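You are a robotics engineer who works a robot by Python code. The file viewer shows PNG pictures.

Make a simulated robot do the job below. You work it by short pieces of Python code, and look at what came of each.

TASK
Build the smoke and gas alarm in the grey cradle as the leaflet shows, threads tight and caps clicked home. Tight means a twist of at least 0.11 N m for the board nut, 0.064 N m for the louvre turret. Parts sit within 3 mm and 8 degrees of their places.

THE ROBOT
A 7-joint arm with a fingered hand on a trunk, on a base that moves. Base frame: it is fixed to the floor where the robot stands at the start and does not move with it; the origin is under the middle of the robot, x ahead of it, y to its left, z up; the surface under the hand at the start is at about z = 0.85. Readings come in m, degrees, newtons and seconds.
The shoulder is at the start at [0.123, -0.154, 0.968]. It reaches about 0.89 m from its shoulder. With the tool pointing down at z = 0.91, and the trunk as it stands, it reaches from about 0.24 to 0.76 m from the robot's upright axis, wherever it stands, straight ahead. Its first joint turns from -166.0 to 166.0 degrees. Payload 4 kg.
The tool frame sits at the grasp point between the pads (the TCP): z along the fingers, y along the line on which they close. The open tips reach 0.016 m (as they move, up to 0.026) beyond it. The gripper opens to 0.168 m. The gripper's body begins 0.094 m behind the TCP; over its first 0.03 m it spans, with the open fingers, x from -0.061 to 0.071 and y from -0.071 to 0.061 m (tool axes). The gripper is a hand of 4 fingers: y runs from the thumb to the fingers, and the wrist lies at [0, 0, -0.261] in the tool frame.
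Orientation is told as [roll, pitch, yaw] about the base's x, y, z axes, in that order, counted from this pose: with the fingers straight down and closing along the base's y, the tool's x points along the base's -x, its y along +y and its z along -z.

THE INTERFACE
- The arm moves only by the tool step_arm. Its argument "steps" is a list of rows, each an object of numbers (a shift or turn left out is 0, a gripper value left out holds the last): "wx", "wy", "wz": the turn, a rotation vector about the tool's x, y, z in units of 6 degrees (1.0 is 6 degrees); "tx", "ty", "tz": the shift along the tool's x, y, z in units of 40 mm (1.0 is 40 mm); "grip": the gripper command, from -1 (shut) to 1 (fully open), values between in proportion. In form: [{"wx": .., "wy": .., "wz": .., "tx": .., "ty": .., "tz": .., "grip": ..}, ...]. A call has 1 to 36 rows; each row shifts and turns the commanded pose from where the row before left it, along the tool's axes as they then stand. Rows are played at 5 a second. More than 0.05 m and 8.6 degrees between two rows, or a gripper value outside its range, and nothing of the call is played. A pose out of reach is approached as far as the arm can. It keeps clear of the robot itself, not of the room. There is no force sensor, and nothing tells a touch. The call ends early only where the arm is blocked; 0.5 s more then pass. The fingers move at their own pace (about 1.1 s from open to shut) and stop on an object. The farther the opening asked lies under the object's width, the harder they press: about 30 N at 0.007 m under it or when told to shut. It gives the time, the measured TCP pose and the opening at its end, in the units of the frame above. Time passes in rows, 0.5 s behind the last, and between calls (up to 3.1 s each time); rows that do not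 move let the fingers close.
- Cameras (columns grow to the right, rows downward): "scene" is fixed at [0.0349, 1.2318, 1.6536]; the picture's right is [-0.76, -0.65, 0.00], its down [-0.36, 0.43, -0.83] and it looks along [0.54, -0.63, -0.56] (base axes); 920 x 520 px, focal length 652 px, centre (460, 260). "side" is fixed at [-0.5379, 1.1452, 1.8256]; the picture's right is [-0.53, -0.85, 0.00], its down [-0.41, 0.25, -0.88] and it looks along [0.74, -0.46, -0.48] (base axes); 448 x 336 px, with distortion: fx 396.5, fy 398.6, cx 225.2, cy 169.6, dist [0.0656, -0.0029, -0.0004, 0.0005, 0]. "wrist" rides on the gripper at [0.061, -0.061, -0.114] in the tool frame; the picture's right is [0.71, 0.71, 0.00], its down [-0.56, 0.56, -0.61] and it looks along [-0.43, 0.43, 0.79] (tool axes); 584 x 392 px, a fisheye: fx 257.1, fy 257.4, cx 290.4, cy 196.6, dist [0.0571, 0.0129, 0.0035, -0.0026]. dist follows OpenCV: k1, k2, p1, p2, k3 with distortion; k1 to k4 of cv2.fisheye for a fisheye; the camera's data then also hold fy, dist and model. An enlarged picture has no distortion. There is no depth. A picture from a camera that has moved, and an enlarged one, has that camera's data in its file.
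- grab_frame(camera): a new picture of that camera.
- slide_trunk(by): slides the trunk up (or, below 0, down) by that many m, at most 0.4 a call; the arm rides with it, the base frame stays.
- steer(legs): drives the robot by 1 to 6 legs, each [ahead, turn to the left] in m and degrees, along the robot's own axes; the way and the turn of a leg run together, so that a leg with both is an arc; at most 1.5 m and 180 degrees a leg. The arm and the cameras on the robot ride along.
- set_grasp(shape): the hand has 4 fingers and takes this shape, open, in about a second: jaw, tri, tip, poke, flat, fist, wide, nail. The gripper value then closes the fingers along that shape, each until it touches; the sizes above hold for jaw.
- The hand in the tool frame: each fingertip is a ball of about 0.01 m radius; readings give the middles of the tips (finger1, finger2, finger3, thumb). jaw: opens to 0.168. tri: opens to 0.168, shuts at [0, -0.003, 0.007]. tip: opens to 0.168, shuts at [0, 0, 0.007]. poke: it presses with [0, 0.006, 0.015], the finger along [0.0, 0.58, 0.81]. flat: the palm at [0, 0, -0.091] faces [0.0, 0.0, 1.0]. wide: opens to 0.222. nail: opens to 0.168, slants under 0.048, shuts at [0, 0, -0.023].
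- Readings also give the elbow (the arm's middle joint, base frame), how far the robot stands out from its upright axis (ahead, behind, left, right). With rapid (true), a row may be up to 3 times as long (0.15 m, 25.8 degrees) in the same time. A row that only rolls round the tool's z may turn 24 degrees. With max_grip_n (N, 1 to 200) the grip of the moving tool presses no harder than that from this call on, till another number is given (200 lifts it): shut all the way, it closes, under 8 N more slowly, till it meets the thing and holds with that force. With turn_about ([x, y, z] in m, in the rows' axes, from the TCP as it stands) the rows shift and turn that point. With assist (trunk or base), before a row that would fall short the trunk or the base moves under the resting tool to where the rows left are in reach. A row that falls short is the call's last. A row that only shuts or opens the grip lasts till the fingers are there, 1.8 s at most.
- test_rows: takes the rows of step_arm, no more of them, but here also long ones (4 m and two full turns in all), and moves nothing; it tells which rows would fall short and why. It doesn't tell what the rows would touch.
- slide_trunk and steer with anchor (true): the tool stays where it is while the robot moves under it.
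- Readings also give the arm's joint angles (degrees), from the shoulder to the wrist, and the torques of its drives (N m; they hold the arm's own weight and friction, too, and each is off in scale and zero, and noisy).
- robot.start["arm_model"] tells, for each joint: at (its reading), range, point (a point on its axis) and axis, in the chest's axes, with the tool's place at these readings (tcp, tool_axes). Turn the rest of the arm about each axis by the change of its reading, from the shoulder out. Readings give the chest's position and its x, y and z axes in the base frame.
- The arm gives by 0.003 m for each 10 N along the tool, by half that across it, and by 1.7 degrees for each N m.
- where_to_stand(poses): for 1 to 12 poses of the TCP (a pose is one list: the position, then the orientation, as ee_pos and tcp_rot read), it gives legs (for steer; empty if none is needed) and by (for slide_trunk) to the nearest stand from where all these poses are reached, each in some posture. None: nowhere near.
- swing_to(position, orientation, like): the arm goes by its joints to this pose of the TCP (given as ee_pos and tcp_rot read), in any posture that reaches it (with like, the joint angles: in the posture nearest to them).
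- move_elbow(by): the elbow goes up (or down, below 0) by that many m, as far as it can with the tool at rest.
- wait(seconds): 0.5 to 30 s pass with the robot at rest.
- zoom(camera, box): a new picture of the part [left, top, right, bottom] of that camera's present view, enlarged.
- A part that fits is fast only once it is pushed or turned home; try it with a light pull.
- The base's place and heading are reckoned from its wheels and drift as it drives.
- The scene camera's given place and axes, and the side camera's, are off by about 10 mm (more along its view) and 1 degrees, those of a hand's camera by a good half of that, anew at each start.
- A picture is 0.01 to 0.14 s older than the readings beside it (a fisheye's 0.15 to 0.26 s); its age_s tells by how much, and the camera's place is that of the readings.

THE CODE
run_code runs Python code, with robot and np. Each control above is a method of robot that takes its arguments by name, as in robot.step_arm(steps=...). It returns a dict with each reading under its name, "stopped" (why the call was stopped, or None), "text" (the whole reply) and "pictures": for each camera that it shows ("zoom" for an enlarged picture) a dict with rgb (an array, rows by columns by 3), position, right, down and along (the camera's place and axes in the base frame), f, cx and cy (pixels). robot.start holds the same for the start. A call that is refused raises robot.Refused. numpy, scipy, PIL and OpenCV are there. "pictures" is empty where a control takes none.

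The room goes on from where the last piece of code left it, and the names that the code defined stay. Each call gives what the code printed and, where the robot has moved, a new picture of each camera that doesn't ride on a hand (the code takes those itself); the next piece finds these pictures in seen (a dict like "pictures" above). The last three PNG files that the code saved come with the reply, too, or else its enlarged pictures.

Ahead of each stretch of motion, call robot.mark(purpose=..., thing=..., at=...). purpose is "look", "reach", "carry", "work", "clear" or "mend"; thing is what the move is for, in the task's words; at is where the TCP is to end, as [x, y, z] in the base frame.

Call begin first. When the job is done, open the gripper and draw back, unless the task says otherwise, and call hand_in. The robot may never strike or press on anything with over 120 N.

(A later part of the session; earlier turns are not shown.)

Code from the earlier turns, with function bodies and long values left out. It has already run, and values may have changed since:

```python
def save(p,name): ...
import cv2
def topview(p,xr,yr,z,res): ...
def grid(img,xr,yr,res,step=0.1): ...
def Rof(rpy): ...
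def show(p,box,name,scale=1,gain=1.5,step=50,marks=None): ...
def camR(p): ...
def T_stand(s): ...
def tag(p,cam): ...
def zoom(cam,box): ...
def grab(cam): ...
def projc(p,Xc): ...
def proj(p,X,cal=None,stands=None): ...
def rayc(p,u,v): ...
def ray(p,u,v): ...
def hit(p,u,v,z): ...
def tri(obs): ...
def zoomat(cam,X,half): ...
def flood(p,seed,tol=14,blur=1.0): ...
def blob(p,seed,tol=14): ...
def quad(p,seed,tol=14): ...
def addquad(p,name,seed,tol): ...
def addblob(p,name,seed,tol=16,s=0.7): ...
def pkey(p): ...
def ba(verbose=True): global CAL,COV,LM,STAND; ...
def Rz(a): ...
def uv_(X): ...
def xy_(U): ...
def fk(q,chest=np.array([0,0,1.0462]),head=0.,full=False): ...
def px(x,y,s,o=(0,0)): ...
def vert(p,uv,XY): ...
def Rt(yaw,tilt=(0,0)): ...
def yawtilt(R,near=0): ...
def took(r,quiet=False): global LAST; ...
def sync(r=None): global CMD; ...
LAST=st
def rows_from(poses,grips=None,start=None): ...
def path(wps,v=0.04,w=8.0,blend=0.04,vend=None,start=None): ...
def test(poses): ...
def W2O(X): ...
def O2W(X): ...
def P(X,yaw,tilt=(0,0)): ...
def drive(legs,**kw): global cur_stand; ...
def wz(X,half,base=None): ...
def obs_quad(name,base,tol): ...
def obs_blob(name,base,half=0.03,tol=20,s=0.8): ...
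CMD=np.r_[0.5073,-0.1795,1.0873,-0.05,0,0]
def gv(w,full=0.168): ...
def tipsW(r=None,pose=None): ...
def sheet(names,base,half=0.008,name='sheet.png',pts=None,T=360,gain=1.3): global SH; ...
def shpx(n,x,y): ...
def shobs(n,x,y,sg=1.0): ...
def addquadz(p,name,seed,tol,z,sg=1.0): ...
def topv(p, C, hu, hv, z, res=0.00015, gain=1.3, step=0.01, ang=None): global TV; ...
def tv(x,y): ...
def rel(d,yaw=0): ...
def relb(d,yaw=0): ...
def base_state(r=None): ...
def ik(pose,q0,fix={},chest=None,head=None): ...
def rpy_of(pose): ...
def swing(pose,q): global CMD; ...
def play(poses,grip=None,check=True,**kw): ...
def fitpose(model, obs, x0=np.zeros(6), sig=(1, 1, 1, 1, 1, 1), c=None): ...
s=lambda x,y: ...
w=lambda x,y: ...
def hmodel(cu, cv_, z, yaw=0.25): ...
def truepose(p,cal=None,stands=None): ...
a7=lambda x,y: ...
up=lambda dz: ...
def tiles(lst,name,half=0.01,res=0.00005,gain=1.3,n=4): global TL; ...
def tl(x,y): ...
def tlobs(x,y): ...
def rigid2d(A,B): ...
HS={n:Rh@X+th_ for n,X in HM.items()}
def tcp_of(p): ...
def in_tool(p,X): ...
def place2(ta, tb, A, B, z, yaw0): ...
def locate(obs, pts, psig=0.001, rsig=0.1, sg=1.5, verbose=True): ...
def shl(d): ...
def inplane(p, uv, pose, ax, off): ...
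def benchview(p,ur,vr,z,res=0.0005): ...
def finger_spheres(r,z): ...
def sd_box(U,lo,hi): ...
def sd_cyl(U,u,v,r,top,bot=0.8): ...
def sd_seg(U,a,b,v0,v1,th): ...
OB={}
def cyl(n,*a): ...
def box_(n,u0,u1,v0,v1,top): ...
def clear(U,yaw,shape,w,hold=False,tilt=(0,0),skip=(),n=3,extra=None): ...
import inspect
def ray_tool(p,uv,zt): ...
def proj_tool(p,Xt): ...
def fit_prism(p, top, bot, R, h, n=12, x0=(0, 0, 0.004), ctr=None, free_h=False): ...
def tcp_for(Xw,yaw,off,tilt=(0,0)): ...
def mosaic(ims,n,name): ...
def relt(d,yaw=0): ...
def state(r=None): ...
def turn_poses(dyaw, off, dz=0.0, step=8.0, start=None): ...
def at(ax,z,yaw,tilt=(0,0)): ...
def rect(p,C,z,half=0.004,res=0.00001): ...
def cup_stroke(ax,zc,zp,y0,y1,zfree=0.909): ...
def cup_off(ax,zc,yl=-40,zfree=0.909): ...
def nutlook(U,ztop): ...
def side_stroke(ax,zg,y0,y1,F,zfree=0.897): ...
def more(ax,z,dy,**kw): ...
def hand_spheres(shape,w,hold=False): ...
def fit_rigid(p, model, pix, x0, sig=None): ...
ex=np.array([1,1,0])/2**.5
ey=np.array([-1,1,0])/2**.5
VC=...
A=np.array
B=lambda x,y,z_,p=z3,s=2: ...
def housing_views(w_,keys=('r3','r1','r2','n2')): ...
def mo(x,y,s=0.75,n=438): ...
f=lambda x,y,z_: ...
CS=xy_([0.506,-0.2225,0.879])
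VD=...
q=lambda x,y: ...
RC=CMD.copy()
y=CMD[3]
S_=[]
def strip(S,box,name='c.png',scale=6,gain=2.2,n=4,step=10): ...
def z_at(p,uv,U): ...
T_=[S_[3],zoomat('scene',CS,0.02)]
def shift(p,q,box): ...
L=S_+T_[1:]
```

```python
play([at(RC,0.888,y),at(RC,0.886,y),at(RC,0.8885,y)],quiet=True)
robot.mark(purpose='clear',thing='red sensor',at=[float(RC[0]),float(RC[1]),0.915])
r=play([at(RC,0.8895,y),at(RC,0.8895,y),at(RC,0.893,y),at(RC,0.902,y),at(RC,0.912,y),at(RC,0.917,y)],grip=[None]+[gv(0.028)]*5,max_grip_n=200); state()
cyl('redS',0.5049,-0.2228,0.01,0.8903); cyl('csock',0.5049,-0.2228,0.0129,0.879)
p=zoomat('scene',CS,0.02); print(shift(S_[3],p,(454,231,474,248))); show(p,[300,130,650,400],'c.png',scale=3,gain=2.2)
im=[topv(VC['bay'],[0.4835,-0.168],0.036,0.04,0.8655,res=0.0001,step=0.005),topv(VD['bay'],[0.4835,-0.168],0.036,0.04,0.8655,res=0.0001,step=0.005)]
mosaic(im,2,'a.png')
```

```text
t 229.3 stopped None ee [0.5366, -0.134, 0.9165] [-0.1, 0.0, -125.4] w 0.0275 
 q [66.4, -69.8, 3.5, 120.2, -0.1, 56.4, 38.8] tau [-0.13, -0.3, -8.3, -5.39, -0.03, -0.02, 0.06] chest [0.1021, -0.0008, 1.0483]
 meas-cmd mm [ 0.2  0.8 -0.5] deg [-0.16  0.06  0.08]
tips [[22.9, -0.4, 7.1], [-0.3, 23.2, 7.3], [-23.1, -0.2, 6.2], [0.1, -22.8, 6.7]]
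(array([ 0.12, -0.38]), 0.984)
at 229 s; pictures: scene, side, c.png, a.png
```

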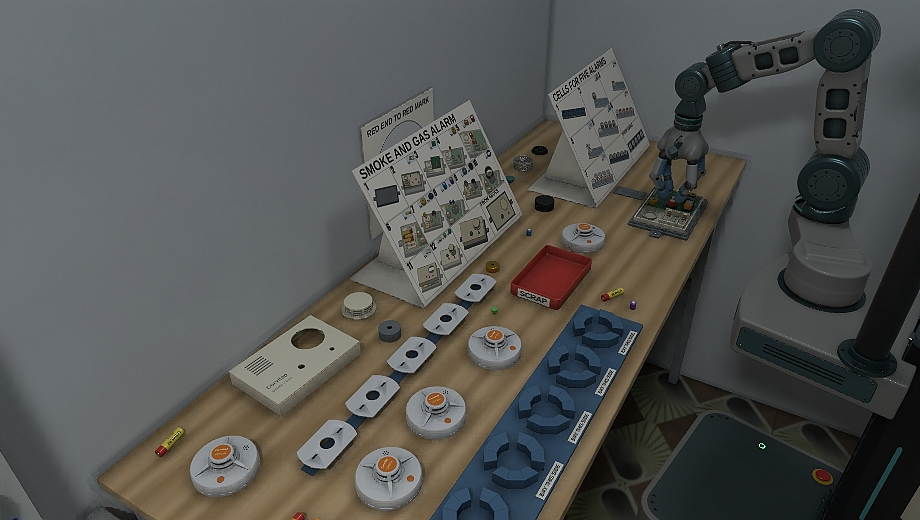

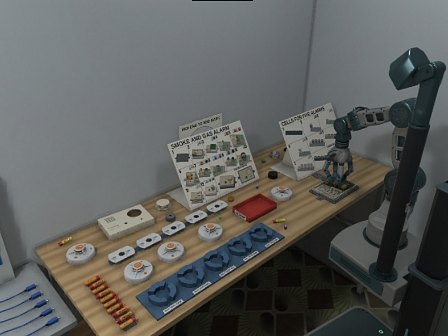

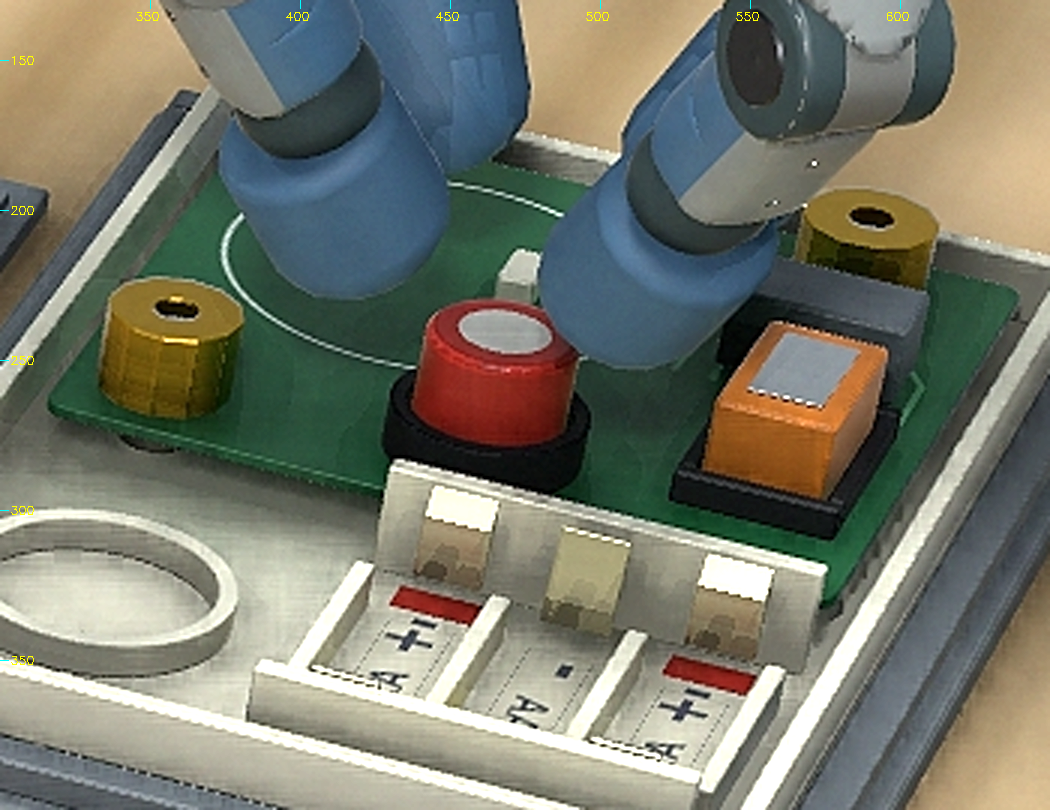

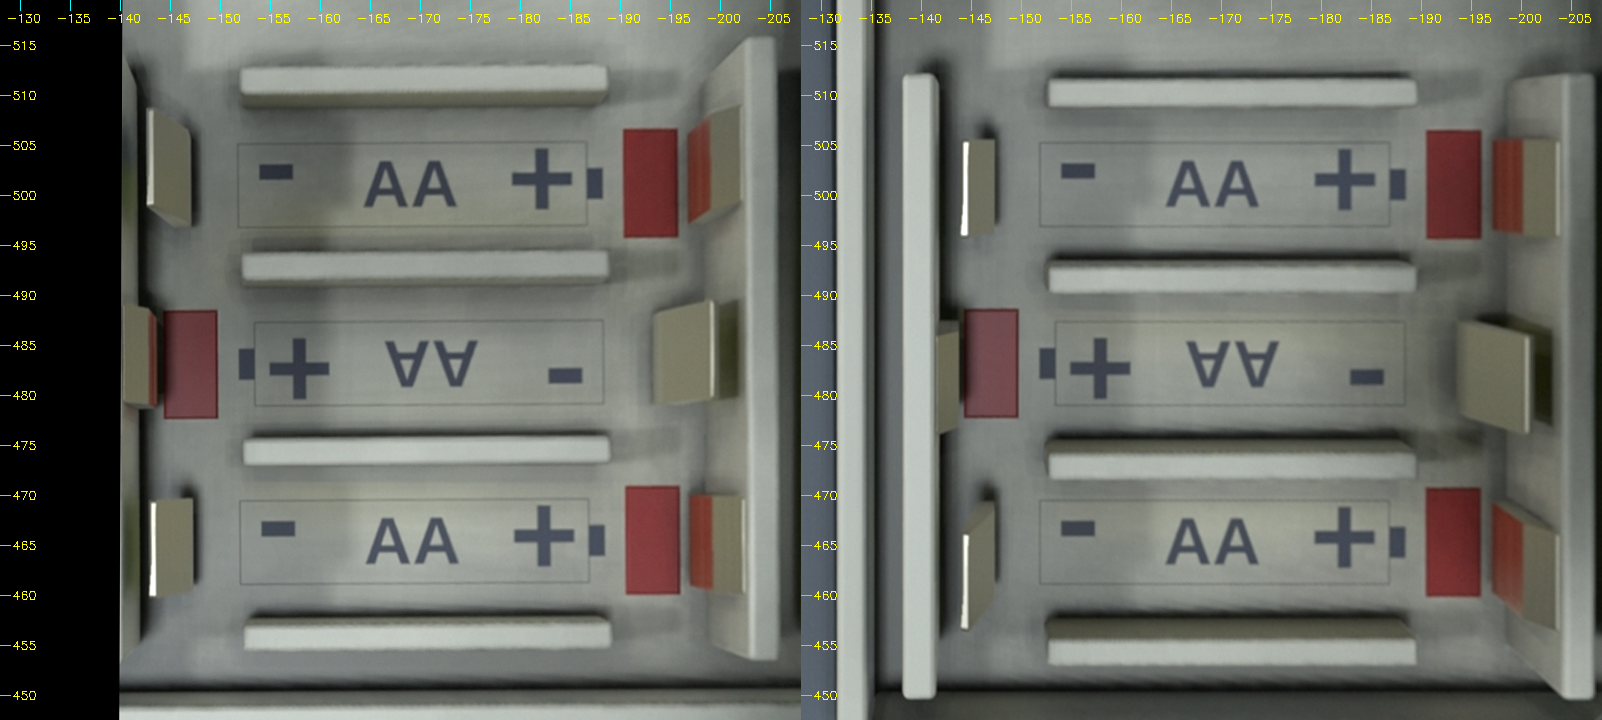

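```python
def tv2(p,x,y): return (p,proj(p,xy_([0.5195-y*1e-4,-0.128-x*1e-4,0.8655])))
def T2(a,b):
    X=tri([tv2(VC['bay'],*a),tv2(VD['bay'],*b)]); X=X[0] if isinstance(X,tuple) else X; return (uv_(X)*1000).round(1)
for n,a,b in [('spring top far a',(150,110),(165,141)),('spring top far b',(150,205),(164,235)),('spring bot a',(191,130),(194,140)),('spring bot b',(191,225),(194,235)),
 ('mid spring top a',(712,300),(726,335)),('b',(713,398),(727,432)),('mid bot a',(655,310),(658,312)),('b',(655,403),(658,406)),
 ('plus bot a',(688,130),(692,140)),('kink',(711,118),(722,139)),('top',(741,104),(757,140)),('top b',(742,198),(757,237)),
 ('near spring top',(153,502),(165,535)),('b',(152,596),(163,630)),('near spring bot',(193,498),(194,502)),
 ('rib2 a',(243,254),(248,267)),('rib2 b',(608,277),(615,290)),('rib3',(245,463),(248,478)),('rib1',(242,67),(248,81)),('rib4',(245,648),(248,664)),('wallR top far',(773,38),(793,76)),('wallR top near',(777,658),(794,697)),('mark',(624,129),(625,130))]: print(n,T2(a,b))
```

```text
spring top far a [ 505.3 -144.4  879.4]
spring top far b [ 496.7 -144.3  878.9]
spring bot a [ 505.5 -147.4  870. ]
spring bot b [ 496.3 -147.4  870. ]
mid spring top a [ 487.8 -195.3  880.6]
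b [ 478.9 -195.5  880.3]
mid bot a [ 488.4 -193.3  866.8]
b [ 479.1 -193.2  867.2]
plus bot a [ 505.5 -195.7  870.1]
kink [ 505.5 -196.7  875.3]
top [ 505.4 -197.8  881.2]
top b [ 496.7 -197.5  882.1]
near spring top [ 469.4 -144.6  879.7]
b [ 460.9 -144.4  879.9]
near spring bot [ 469.7 -147.4  867.3]
rib2 a [ 493.2 -152.5  871.4]
rib2 b [ 491.  -187.7  871.7]
rib3 [ 473.1 -152.6  871.9]
rib1 [ 511.1 -152.4  872. ]
rib4 [ 455.3 -152.6  872.3]
wallR top far [ 511.  -200.4  882.4]
wallR top near [ 455.6 -200.7  882.3]
mark [ 506.5 -190.3  866.1]
at 229 s; pictures: none, as the robot has not moved
```

```python
P_=[zoomat('scene',xy_(U),0.04) for U in ([0.513,0.157,0.858],[0.979,0.865,0.858],[0.926,-0.11,0.858])]+[zoomat('side',xy_(U),0.04) for U in ([0.513,0.157,0.858],[0.979,0.865,0.858],[0.926,-0.11,0.858])]
ims=[topv(p,U,0.05,0.05,0.8587,res=0.0002,gain=2.0) for p,U in zip(P_,[[0.513,0.157],[0.979,0.865],[0.926,-0.11]]*2)]
mosaic(ims,3,'a.png')
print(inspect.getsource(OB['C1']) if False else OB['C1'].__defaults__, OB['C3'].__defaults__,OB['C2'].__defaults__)
```

```text
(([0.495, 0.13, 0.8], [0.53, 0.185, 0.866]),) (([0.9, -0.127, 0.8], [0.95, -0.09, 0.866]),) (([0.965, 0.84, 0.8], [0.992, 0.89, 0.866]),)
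at 229 s; pictures: a.png
```

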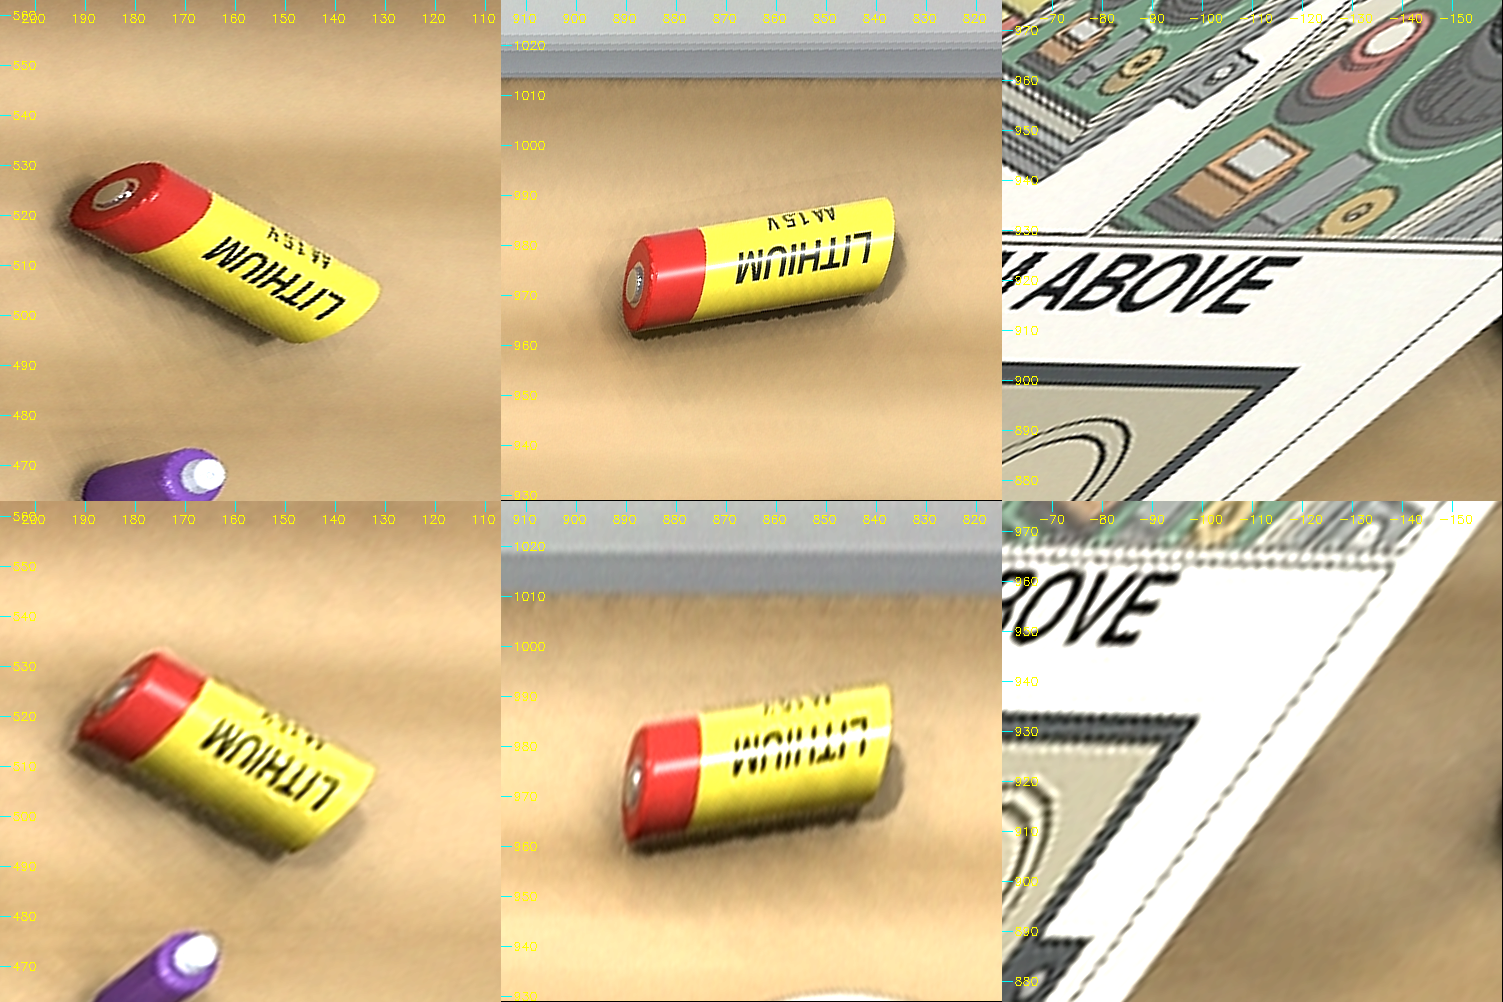

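```python
C1=A([0.513,0.162]); yc=62.1+180-215.2
print(clear([C1[0],C1[1],0.869],yc,'jaw',0.038,skip=('C1',),n=4))
robot.mark(purpose='reach',thing='yellow cell',at=[float(x) for x in W2O(xy_([C1[0],C1[1],0.869]))])
ps=path([P(xy_([0.51,-0.12,0.93]),-90),P(xy_([0.513,0.14,0.925]),yc-10),P(xy_([C1[0],C1[1],0.898]),yc)],v=0.04,w=8.4,blend=0.04)
print(len(ps),min(clear(uv_(O2W(p[:3])),p[3],'jaw',0.038,n=1)[0] for p in ps))
r=play(ps,grip=gv(0.038)); state()
w1=grab('wrist'); show(w1,[0,0,584,392],'a.png',scale=2); z=zoom('wrist',[291-60,160-60,291+60,160+60]); show(z,[0,0,584,584],'b.png',scale=2)
```

```text
[(5.2, 'purple', 'f17'), (8.9, 'jig', 'f27'), (10.9, 'ring0', 'f25'), (17.4, 'trayN', 'f35')]
20 (14.4, 'redS', 'f39')
t 233.8 stopped None ee [0.4795, 0.2474, 0.8992] [-0.2, 0.3, 26.5] w 0.0381 
 q [27.3, -89.6, 16.2, 107.1, 0.1, 56.9, -54.4] tau [-0.14, -0.61, -11.18, -5.36, -0.13, 0.03, 0.02] chest [0.1006, 0.001, 1.0452]
 meas-cmd mm [0.7 1.1 1.2] deg [-0.36 -0.31  0.18]
tips [[28.9, -0.4, 7.8], [0.7, 28.4, 6.4], [-27.7, 0.2, 6.0], [-0.8, -27.6, 6.3]]
at 234 s; pictures: scene, side, a.png, b.png
```

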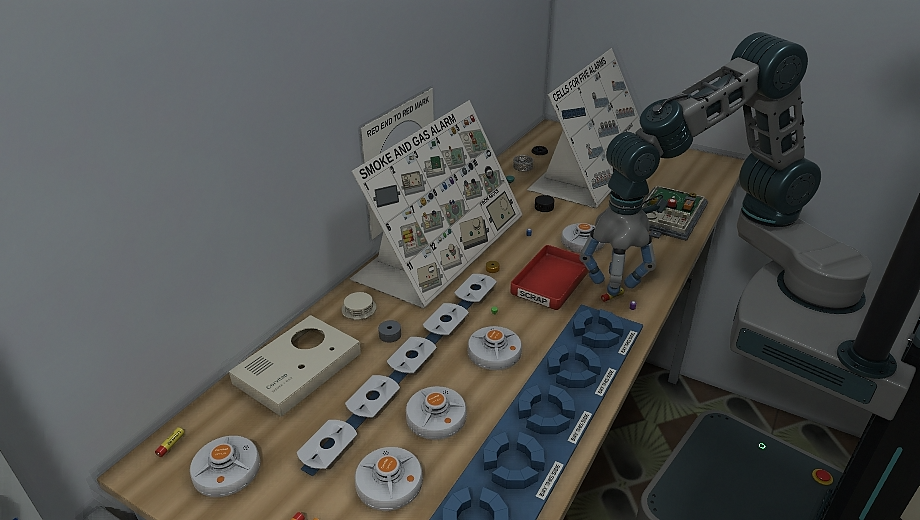

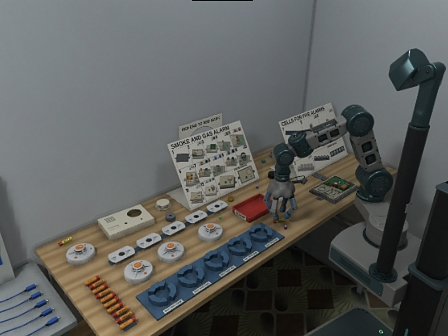

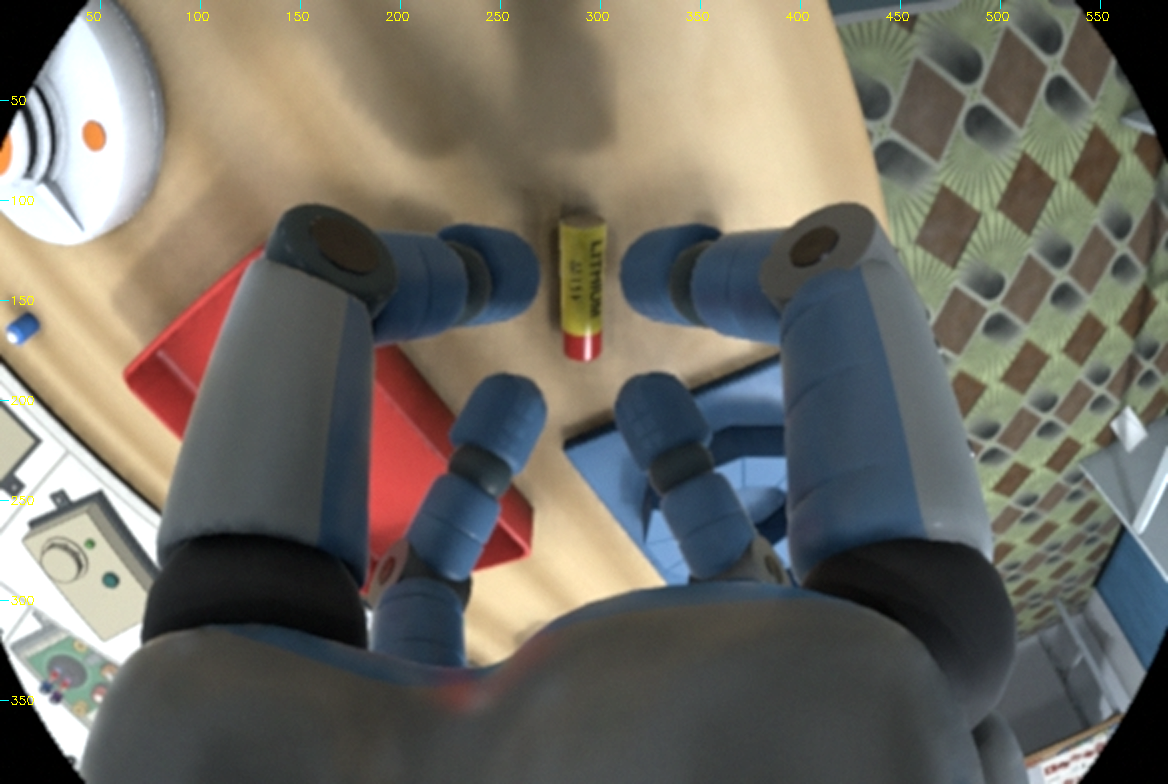

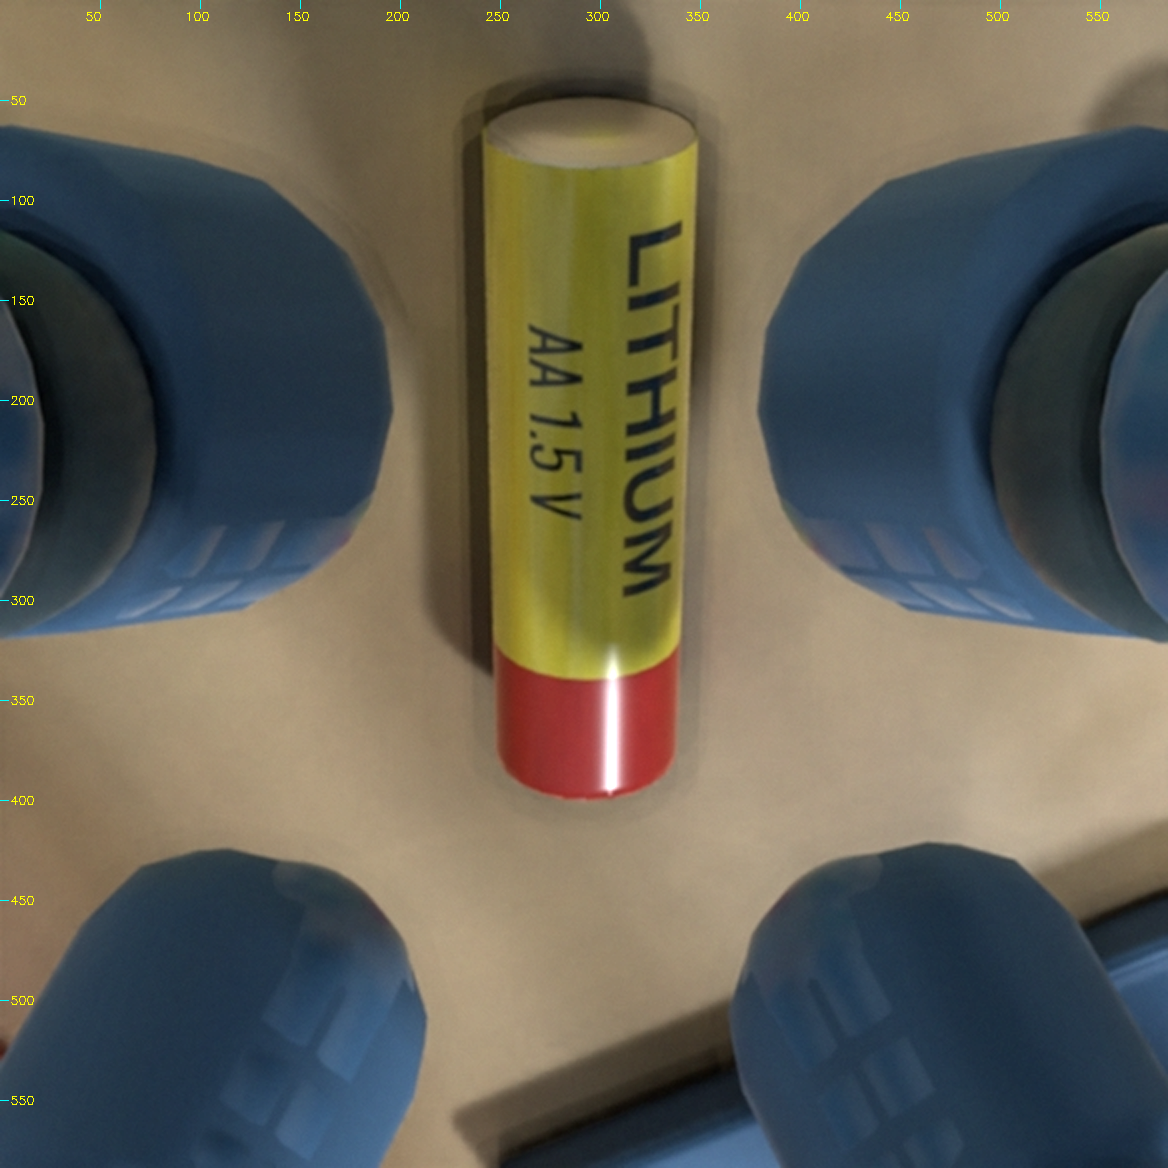

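```python
zt=0.899-0.8587
m_=ray_tool(z,(591/2,131/2),zt); pe=ray_tool(z,(586/2,799/2),zt-0.007); rb=ray_tool(z,(587/2,680/2),zt-0.007)
print('dia',np.linalg.norm(ray_tool(z,(484/2,131/2),zt)-ray_tool(z,(697/2,131/2),zt))*1000)
for n,v_ in (('minus',m_),('plus',pe),('band',rb)): print(n,'lat',round(v_@ex*1000,2),'along',round(v_@ey*1000,2))
ang=np.degrees(np.arctan2((pe-m_)@ex,(pe-m_)@ey)); c=(m_+pe)/2; print(ang,c*1000)
def dyaw_for(ang): return ang   # +ang: axis leans to +ex; tool z is down
ax_w=Rt(CMD[3])@(pe-m_); ey_w=Rt(CMD[3])@ey
dy=np.degrees(np.arctan2(ax_w[1],ax_w[0])-np.arctan2(ey_w[1],ey_w[0])); print('dyaw',dy)
g=relt([c[0],c[1],0],dy); g[2]=0.8685; m=g.copy(); m[2]=0.886
r=play(path([m,g],v=0.013,blend=0.004,vend=[.6,.3])); state()
za=zoom('wrist',[291-60,170-60,291+60,170+60])
r=play([CMD.copy(),rel([0,0,0.004]),rel([0,0,0.012])],grip=-1,max_grip_n=9); state()
zb=zoom('wrist',[291-60,170-60,291+60,170+60])
mosaic([show(p,[150,50,450,520],None,scale=2.4) for p in (za,zb)],2,'b.png')
```

```text
dia 13.91243439058725
minus lat 0.97 along -24.81
plus lat 0.59 along 23.12
band lat 0.67 along 12.67
-0.4534016091283885 [ 1.14943938 -0.04689873 36.8       ]
dyaw -0.45340160912838023
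t 235.3 stopped None ee [0.4767, 0.2471, 0.8689] [-0.2, 0.2, 26.5] w 0.0381 
 q [27.6, -90.1, 19.2, 109.6, 0.1, 51.5, -54.1] tau [0.44, -0.24, -10.83, -5.0, 0.0, -0.1, 0.01] chest [0.1005, 0.0011, 1.0452]
 meas-cmd mm [-1.1  1.3  0.4] deg [ 0.1  -0.27  0.09]
tips [[28.9, -0.4, 7.8], [0.7, 28.4, 6.4], [-27.7, 0.2, 6.0], [-0.8, -27.6, 6.3]]
t 237.3 stopped None ee [0.4768, 0.2456, 0.8818] [-0.2, 0.2, 26.5] w 0.0214 
 q [27.3, -89.9, 17.6, 109.0, 0.1, 53.5, -54.1] tau [0.16, -0.01, -10.93, -5.54, -0.03, 0.09, 0.0] chest [0.1005, 0.0011, 1.0452]
 meas-cmd mm [-1.  -0.2  1.3] deg [ 0.1  -0.27  0.09]
tips [[14.2, 0.3, 4.2], [-0.4, 14.1, 4.6], [-17.6, -0.1, 4.2], [0.1, -16.1, 5.8]]
at 237 s; pictures: scene, side, b.png
```

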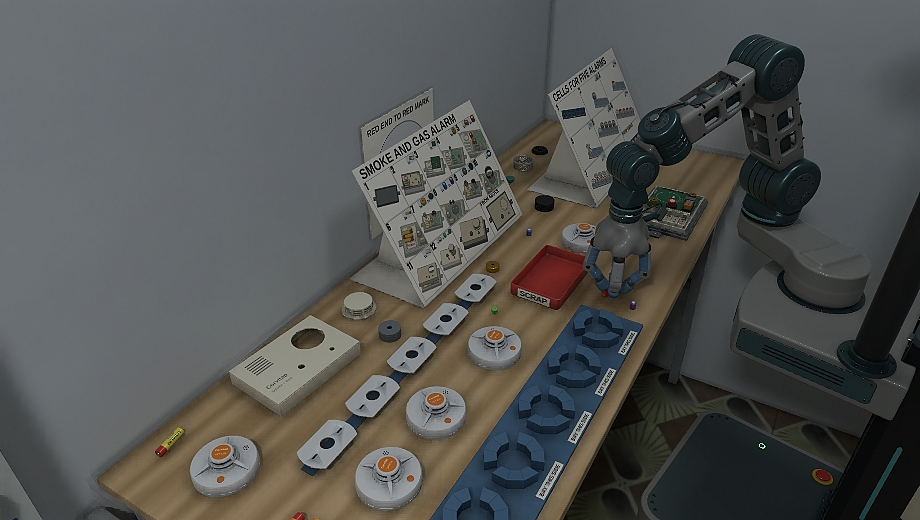

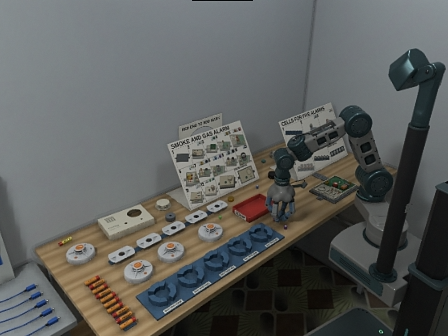

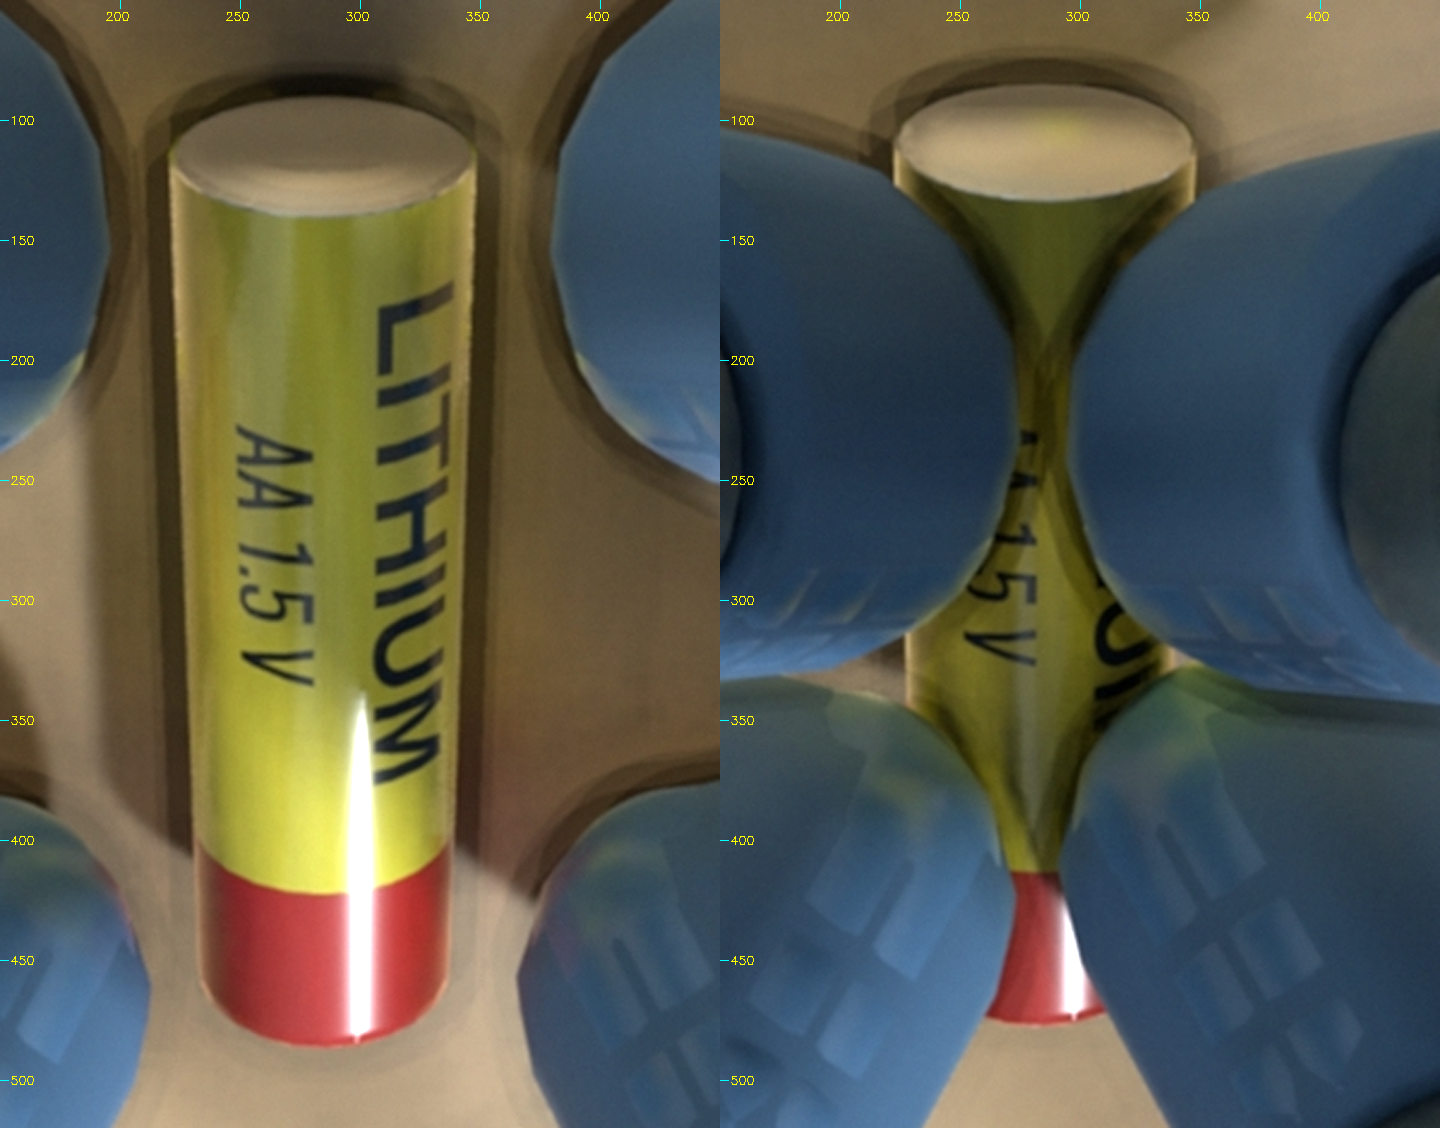

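```python
r=took(robot.wait(seconds=1.0)); state()
zc=zoom('wrist',[291-60,170-60,291+60,170+60])
print(shift(zb,zc,(240,85,330,140)),shift(zb,zc,(272,400,298,480)))
zs=zoomat('scene',O2W(CMD[:3]),0.02); zd=zoomat('side',O2W(CMD[:3]),0.02)
mosaic([show(zs,[300,150,620,400],None,scale=2.6,gain=2.2),show(zd,[140,100,310,260],None,scale=4,gain=2.2)],2,'c.png')
```

```text
t 238.3 stopped None ee [0.4769, 0.2457, 0.8816] [-0.2, 0.2, 26.5] w 0.0215 
 q [27.3, -89.8, 17.7, 109.0, 0.1, 53.5, -54.1] tau [0.23, -0.11, -11.15, -5.4, 0.0, 0.02, -0.03] chest [0.1005, 0.0011, 1.0452]
tips [[14.8, 0.1, 4.0], [-0.4, 14.1, 4.6], [-17.6, -0.1, 4.2], [0.1, -16.1, 5.8]]
(array([0.  , 0.06]), 0.999) (array([-0.07,  0.22]), 0.999)
at 238 s; pictures: scene, side, c.png
```

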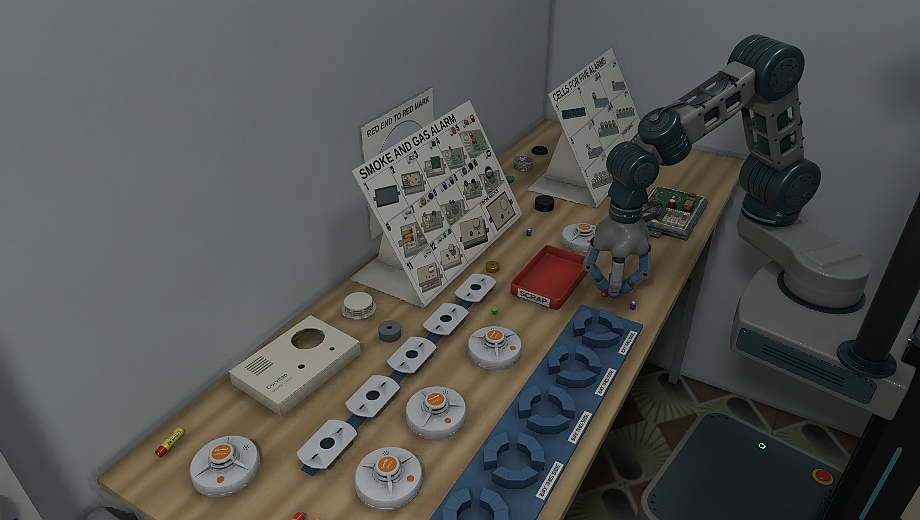

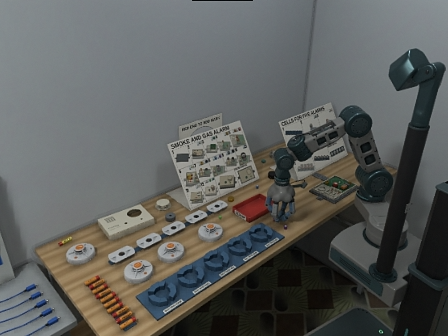

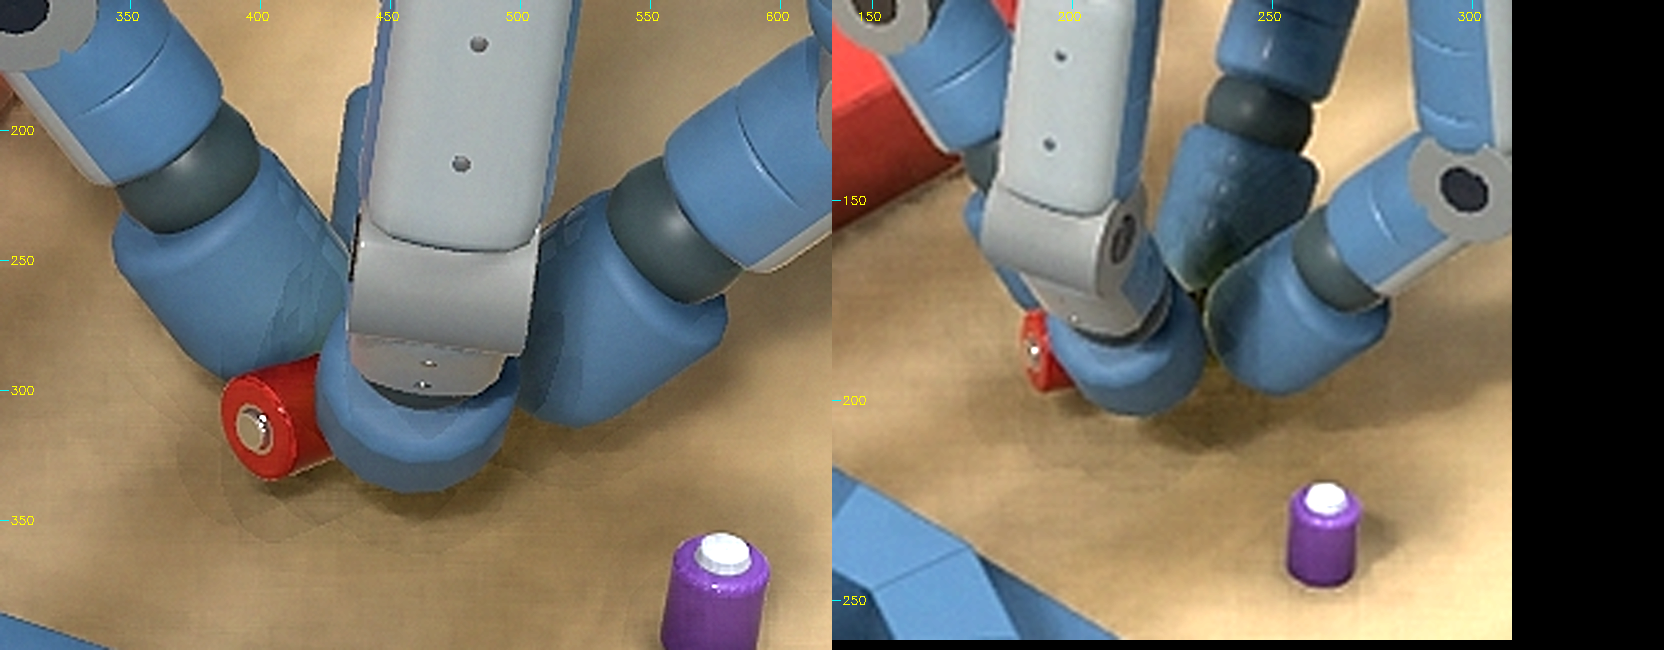

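```python
OB.pop('C1',None)
q=lambda x,y: (x/2.4+150,y/2.4+50)
print('on table',[(round(v_@ex*1000,2),round(v_@ey*1000,2)) for v_ in (ray_tool(za,q(323,157),0.0105),ray_tool(za,q(323,1046),0.0035))],np.linalg.norm(ray_tool(za,q(169,160),0.0105)-ray_tool(za,q(476,160),0.0105)))
for zt in (0.0115,0.0125,0.0135): print(zt,[(round(v_@ex*1000,2),round(v_@ey*1000,2)) for v_ in (ray_tool(zb,q(326,143),zt),ray_tool(zb,q(322,1024),zt-0.007))],np.linalg.norm(ray_tool(zb,q(174,148),zt)-ray_tool(zb,q(476,148),zt)))
CM=ray_tool(zb,q(326,143),0.0125); yaw=-125.2
Xh=tcp_for(xy_([0.5011,-0.146,0.896]),yaw,CM); print(uv_(Xh))
robot.mark(purpose='carry',thing='yellow cell',at=[float(x) for x in W2O(Xh-[0,0,0.02])])
a=CMD.copy(); a[2]=0.915
ps=path([a,P(Xh+xy_([0,0.03,0.012]),yaw+10),P(Xh,yaw)],v=0.03,w=8.4,blend=0.02)
print(len(ps),min(clear(uv_(O2W(p[:3])),p[3],'jaw',0.014,n=1,extra=np.array([np.r_[s_*ey[:2],0.0125,0.0075] for s_ in (-.02,0,.02)]))[0] for p in ps[1:]))
r=play(ps); state()
w3=grab('wrist'); show(w3,[0,0,584,392],'c.png',scale=2)
z3=zoom('wrist',[291-70,160-70,291+70,160+70]); show(z3,[0,0,584,584],'b.png',scale=2)
```

```text
on table [(np.float64(-0.38), np.float64(-23.72)), (np.float64(-0.6), np.float64(24.07))] 0.014109317352180597
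0.0115 [(np.float64(-0.24), np.float64(-23.97)), (np.float64(-0.65), np.float64(23.36))] 0.013952964963204988
0.0125 [(np.float64(-0.25), np.float64(-23.54)), (np.float64(-0.66), np.float64(24.21))] 0.0140638393309177
0.0135 [(np.float64(-0.25), np.float64(-23.12)), (np.float64(-0.67), np.float64(25.05))] 0.014174713698630414
[ 0.50134605 -0.16954375  0.9085    ]
21 (11.1, 'bayL', 'load')
t 243.1 stopped None ee [0.5236, -0.0817, 0.9074] [0.1, -0.1, -125.0] w 0.0211 
 q [65.8, -79.3, 3.0, 122.9, 0.1, 54.3, 48.4] tau [-0.15, 0.29, -7.78, -5.57, 0.05, -0.01, -0.05] chest [0.101, 0.0003, 1.0492]
 meas-cmd mm [ 0.1  0.7 -1.1] deg [ 0.24 -0.14 -0.02]
tips [[14.9, -0.1, 4.9], [-0.4, 14.1, 4.6], [-17.6, -0.1, 4.2], [0.1, -16.1, 5.8]]
at 243 s; pictures: scene, side, c.png, b.png
```

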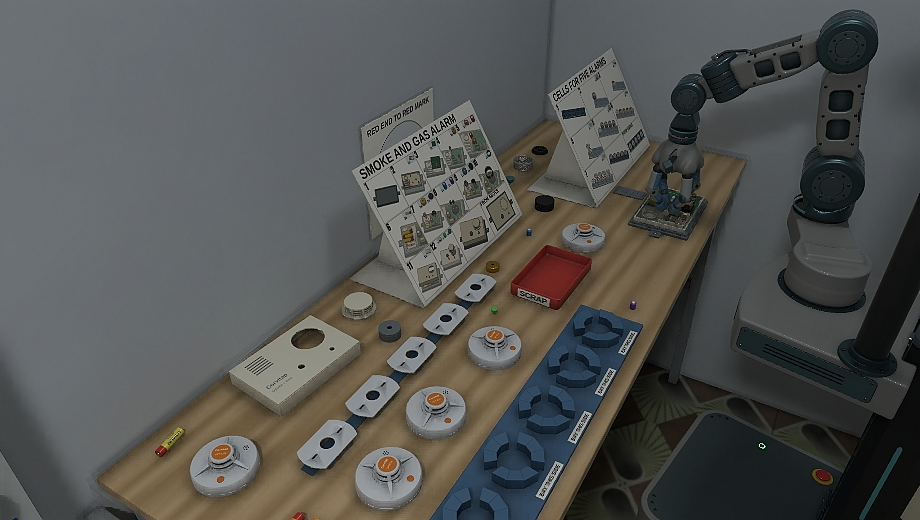

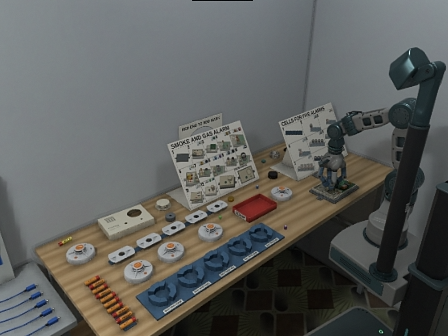

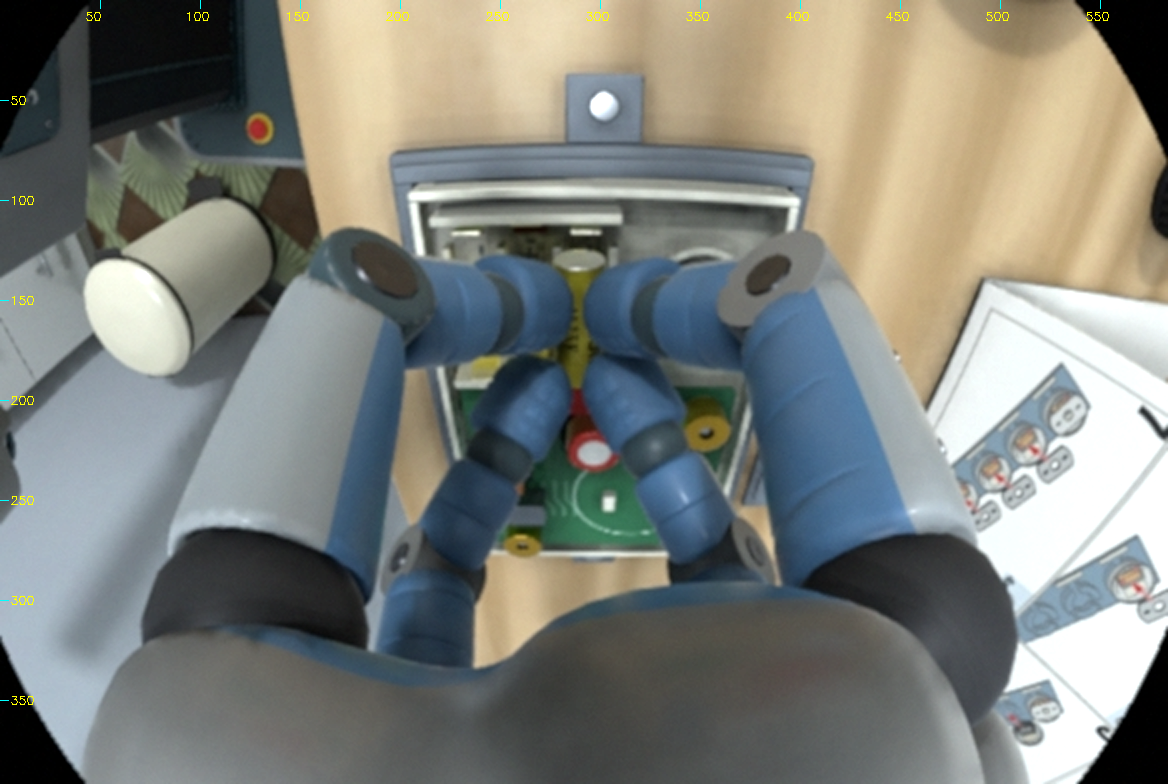

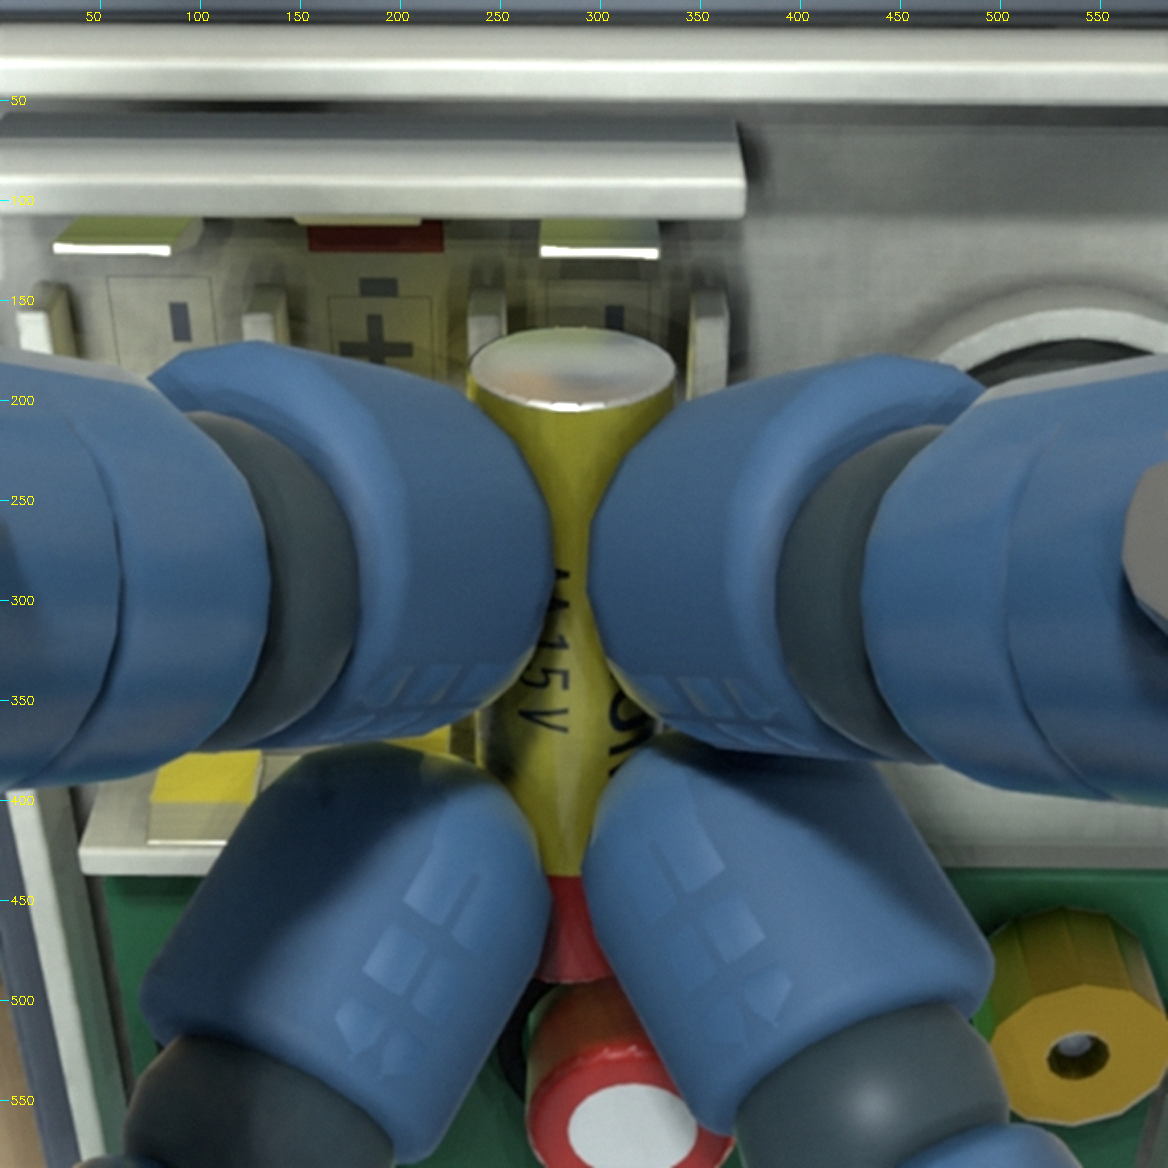

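```python
import inspect
print({k:(uv_(v)).round(4).tolist() for k,v in HS.items()})
print(list(OB.keys()))
print(CMD, LAST['ee_pos'], LAST['tcp_rot'])
show(z3,[0,0,584,584],'a.png',scale=2)
```

```text
{'hFL': [0.4486, -0.3119, 0.8747], 'hFR': [0.4472, -0.1326, 0.8747], 'hNL': [0.5679, -0.3108, 0.8746], 'hNR': [0.5664, -0.1317, 0.8746], 'r1NR': [0.5067, -0.1903, 0.8655], 'r1NL': [0.5065, -0.1931, 0.8644], 'r1FR': [0.4957, -0.1904, 0.8656], 'r2NR': [0.4885, -0.1443, 0.8655], 'r2NL': [0.4885, -0.1497, 0.8655], 'r2FL': [0.4776, -0.1497, 0.8654], 'r2FR': [0.4775, -0.1443, 0.8654], 'r3NR': [0.4709, -0.1905, 0.8655], 'r3NL': [0.4706, -0.1938, 0.8644], 'r3FL': [0.4597, -0.1936, 0.8644], 'r3FR': [0.4601, -0.1907, 0.8654], 's1': [0.5473, -0.2185, 0.8707], 's2': [0.4743, -0.2906, 0.8703], 'b3': [0.51, -0.2664, 0.8705], 'b4': [0.553, -0.2941, 0.8707], 's1t': [0.5474, -0.2184, 0.8824], 's2b': [0.4743, -0.2906, 0.8723], 's2t': [0.4743, -0.2906, 0.8824], 's1b': [0.5473, -0.2185, 0.8723]}
['A1', 'A1t', 'A2', 'A2t', 'A3', 'A3t', 'A4', 'A4t', 'A5', 'A5t', 'trayL', 'trayR', 'trayN', 'trayF', 'trayB', 'jig', 'ring0', 'ring1', 'ring2', 'ring3', 'ring4', 'brk', 'L1', 'L2', 'L1s', 'L2s', 'L1f', 'L2f', 'back', 'right', 'rack', 'cradle', 'purple', 'blue', 'green', 'piezo', 'lab', 'horn', 'turret', 'teal', 'mesh', 'chamber', 'C2', 'C3', 'cover', 'wallN', 'wallF', 'wallL', 'wallR', 'bayL', 'bayR', 'ribs', 'floor', 'pring', 'board', 'relay', 'rsock', 'csock', 'nut2', 'nut1', 'orangeS', 'redS']
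[ 5.23532656e-01 -8.23971902e-02  9.08500000e-01 -1.25241793e+02
  0.00000000e+00  0.00000000e+00] [0.5236, -0.0817, 0.9074] [0.1, -0.1, -125.0]
at 243 s; pictures: a.png
```

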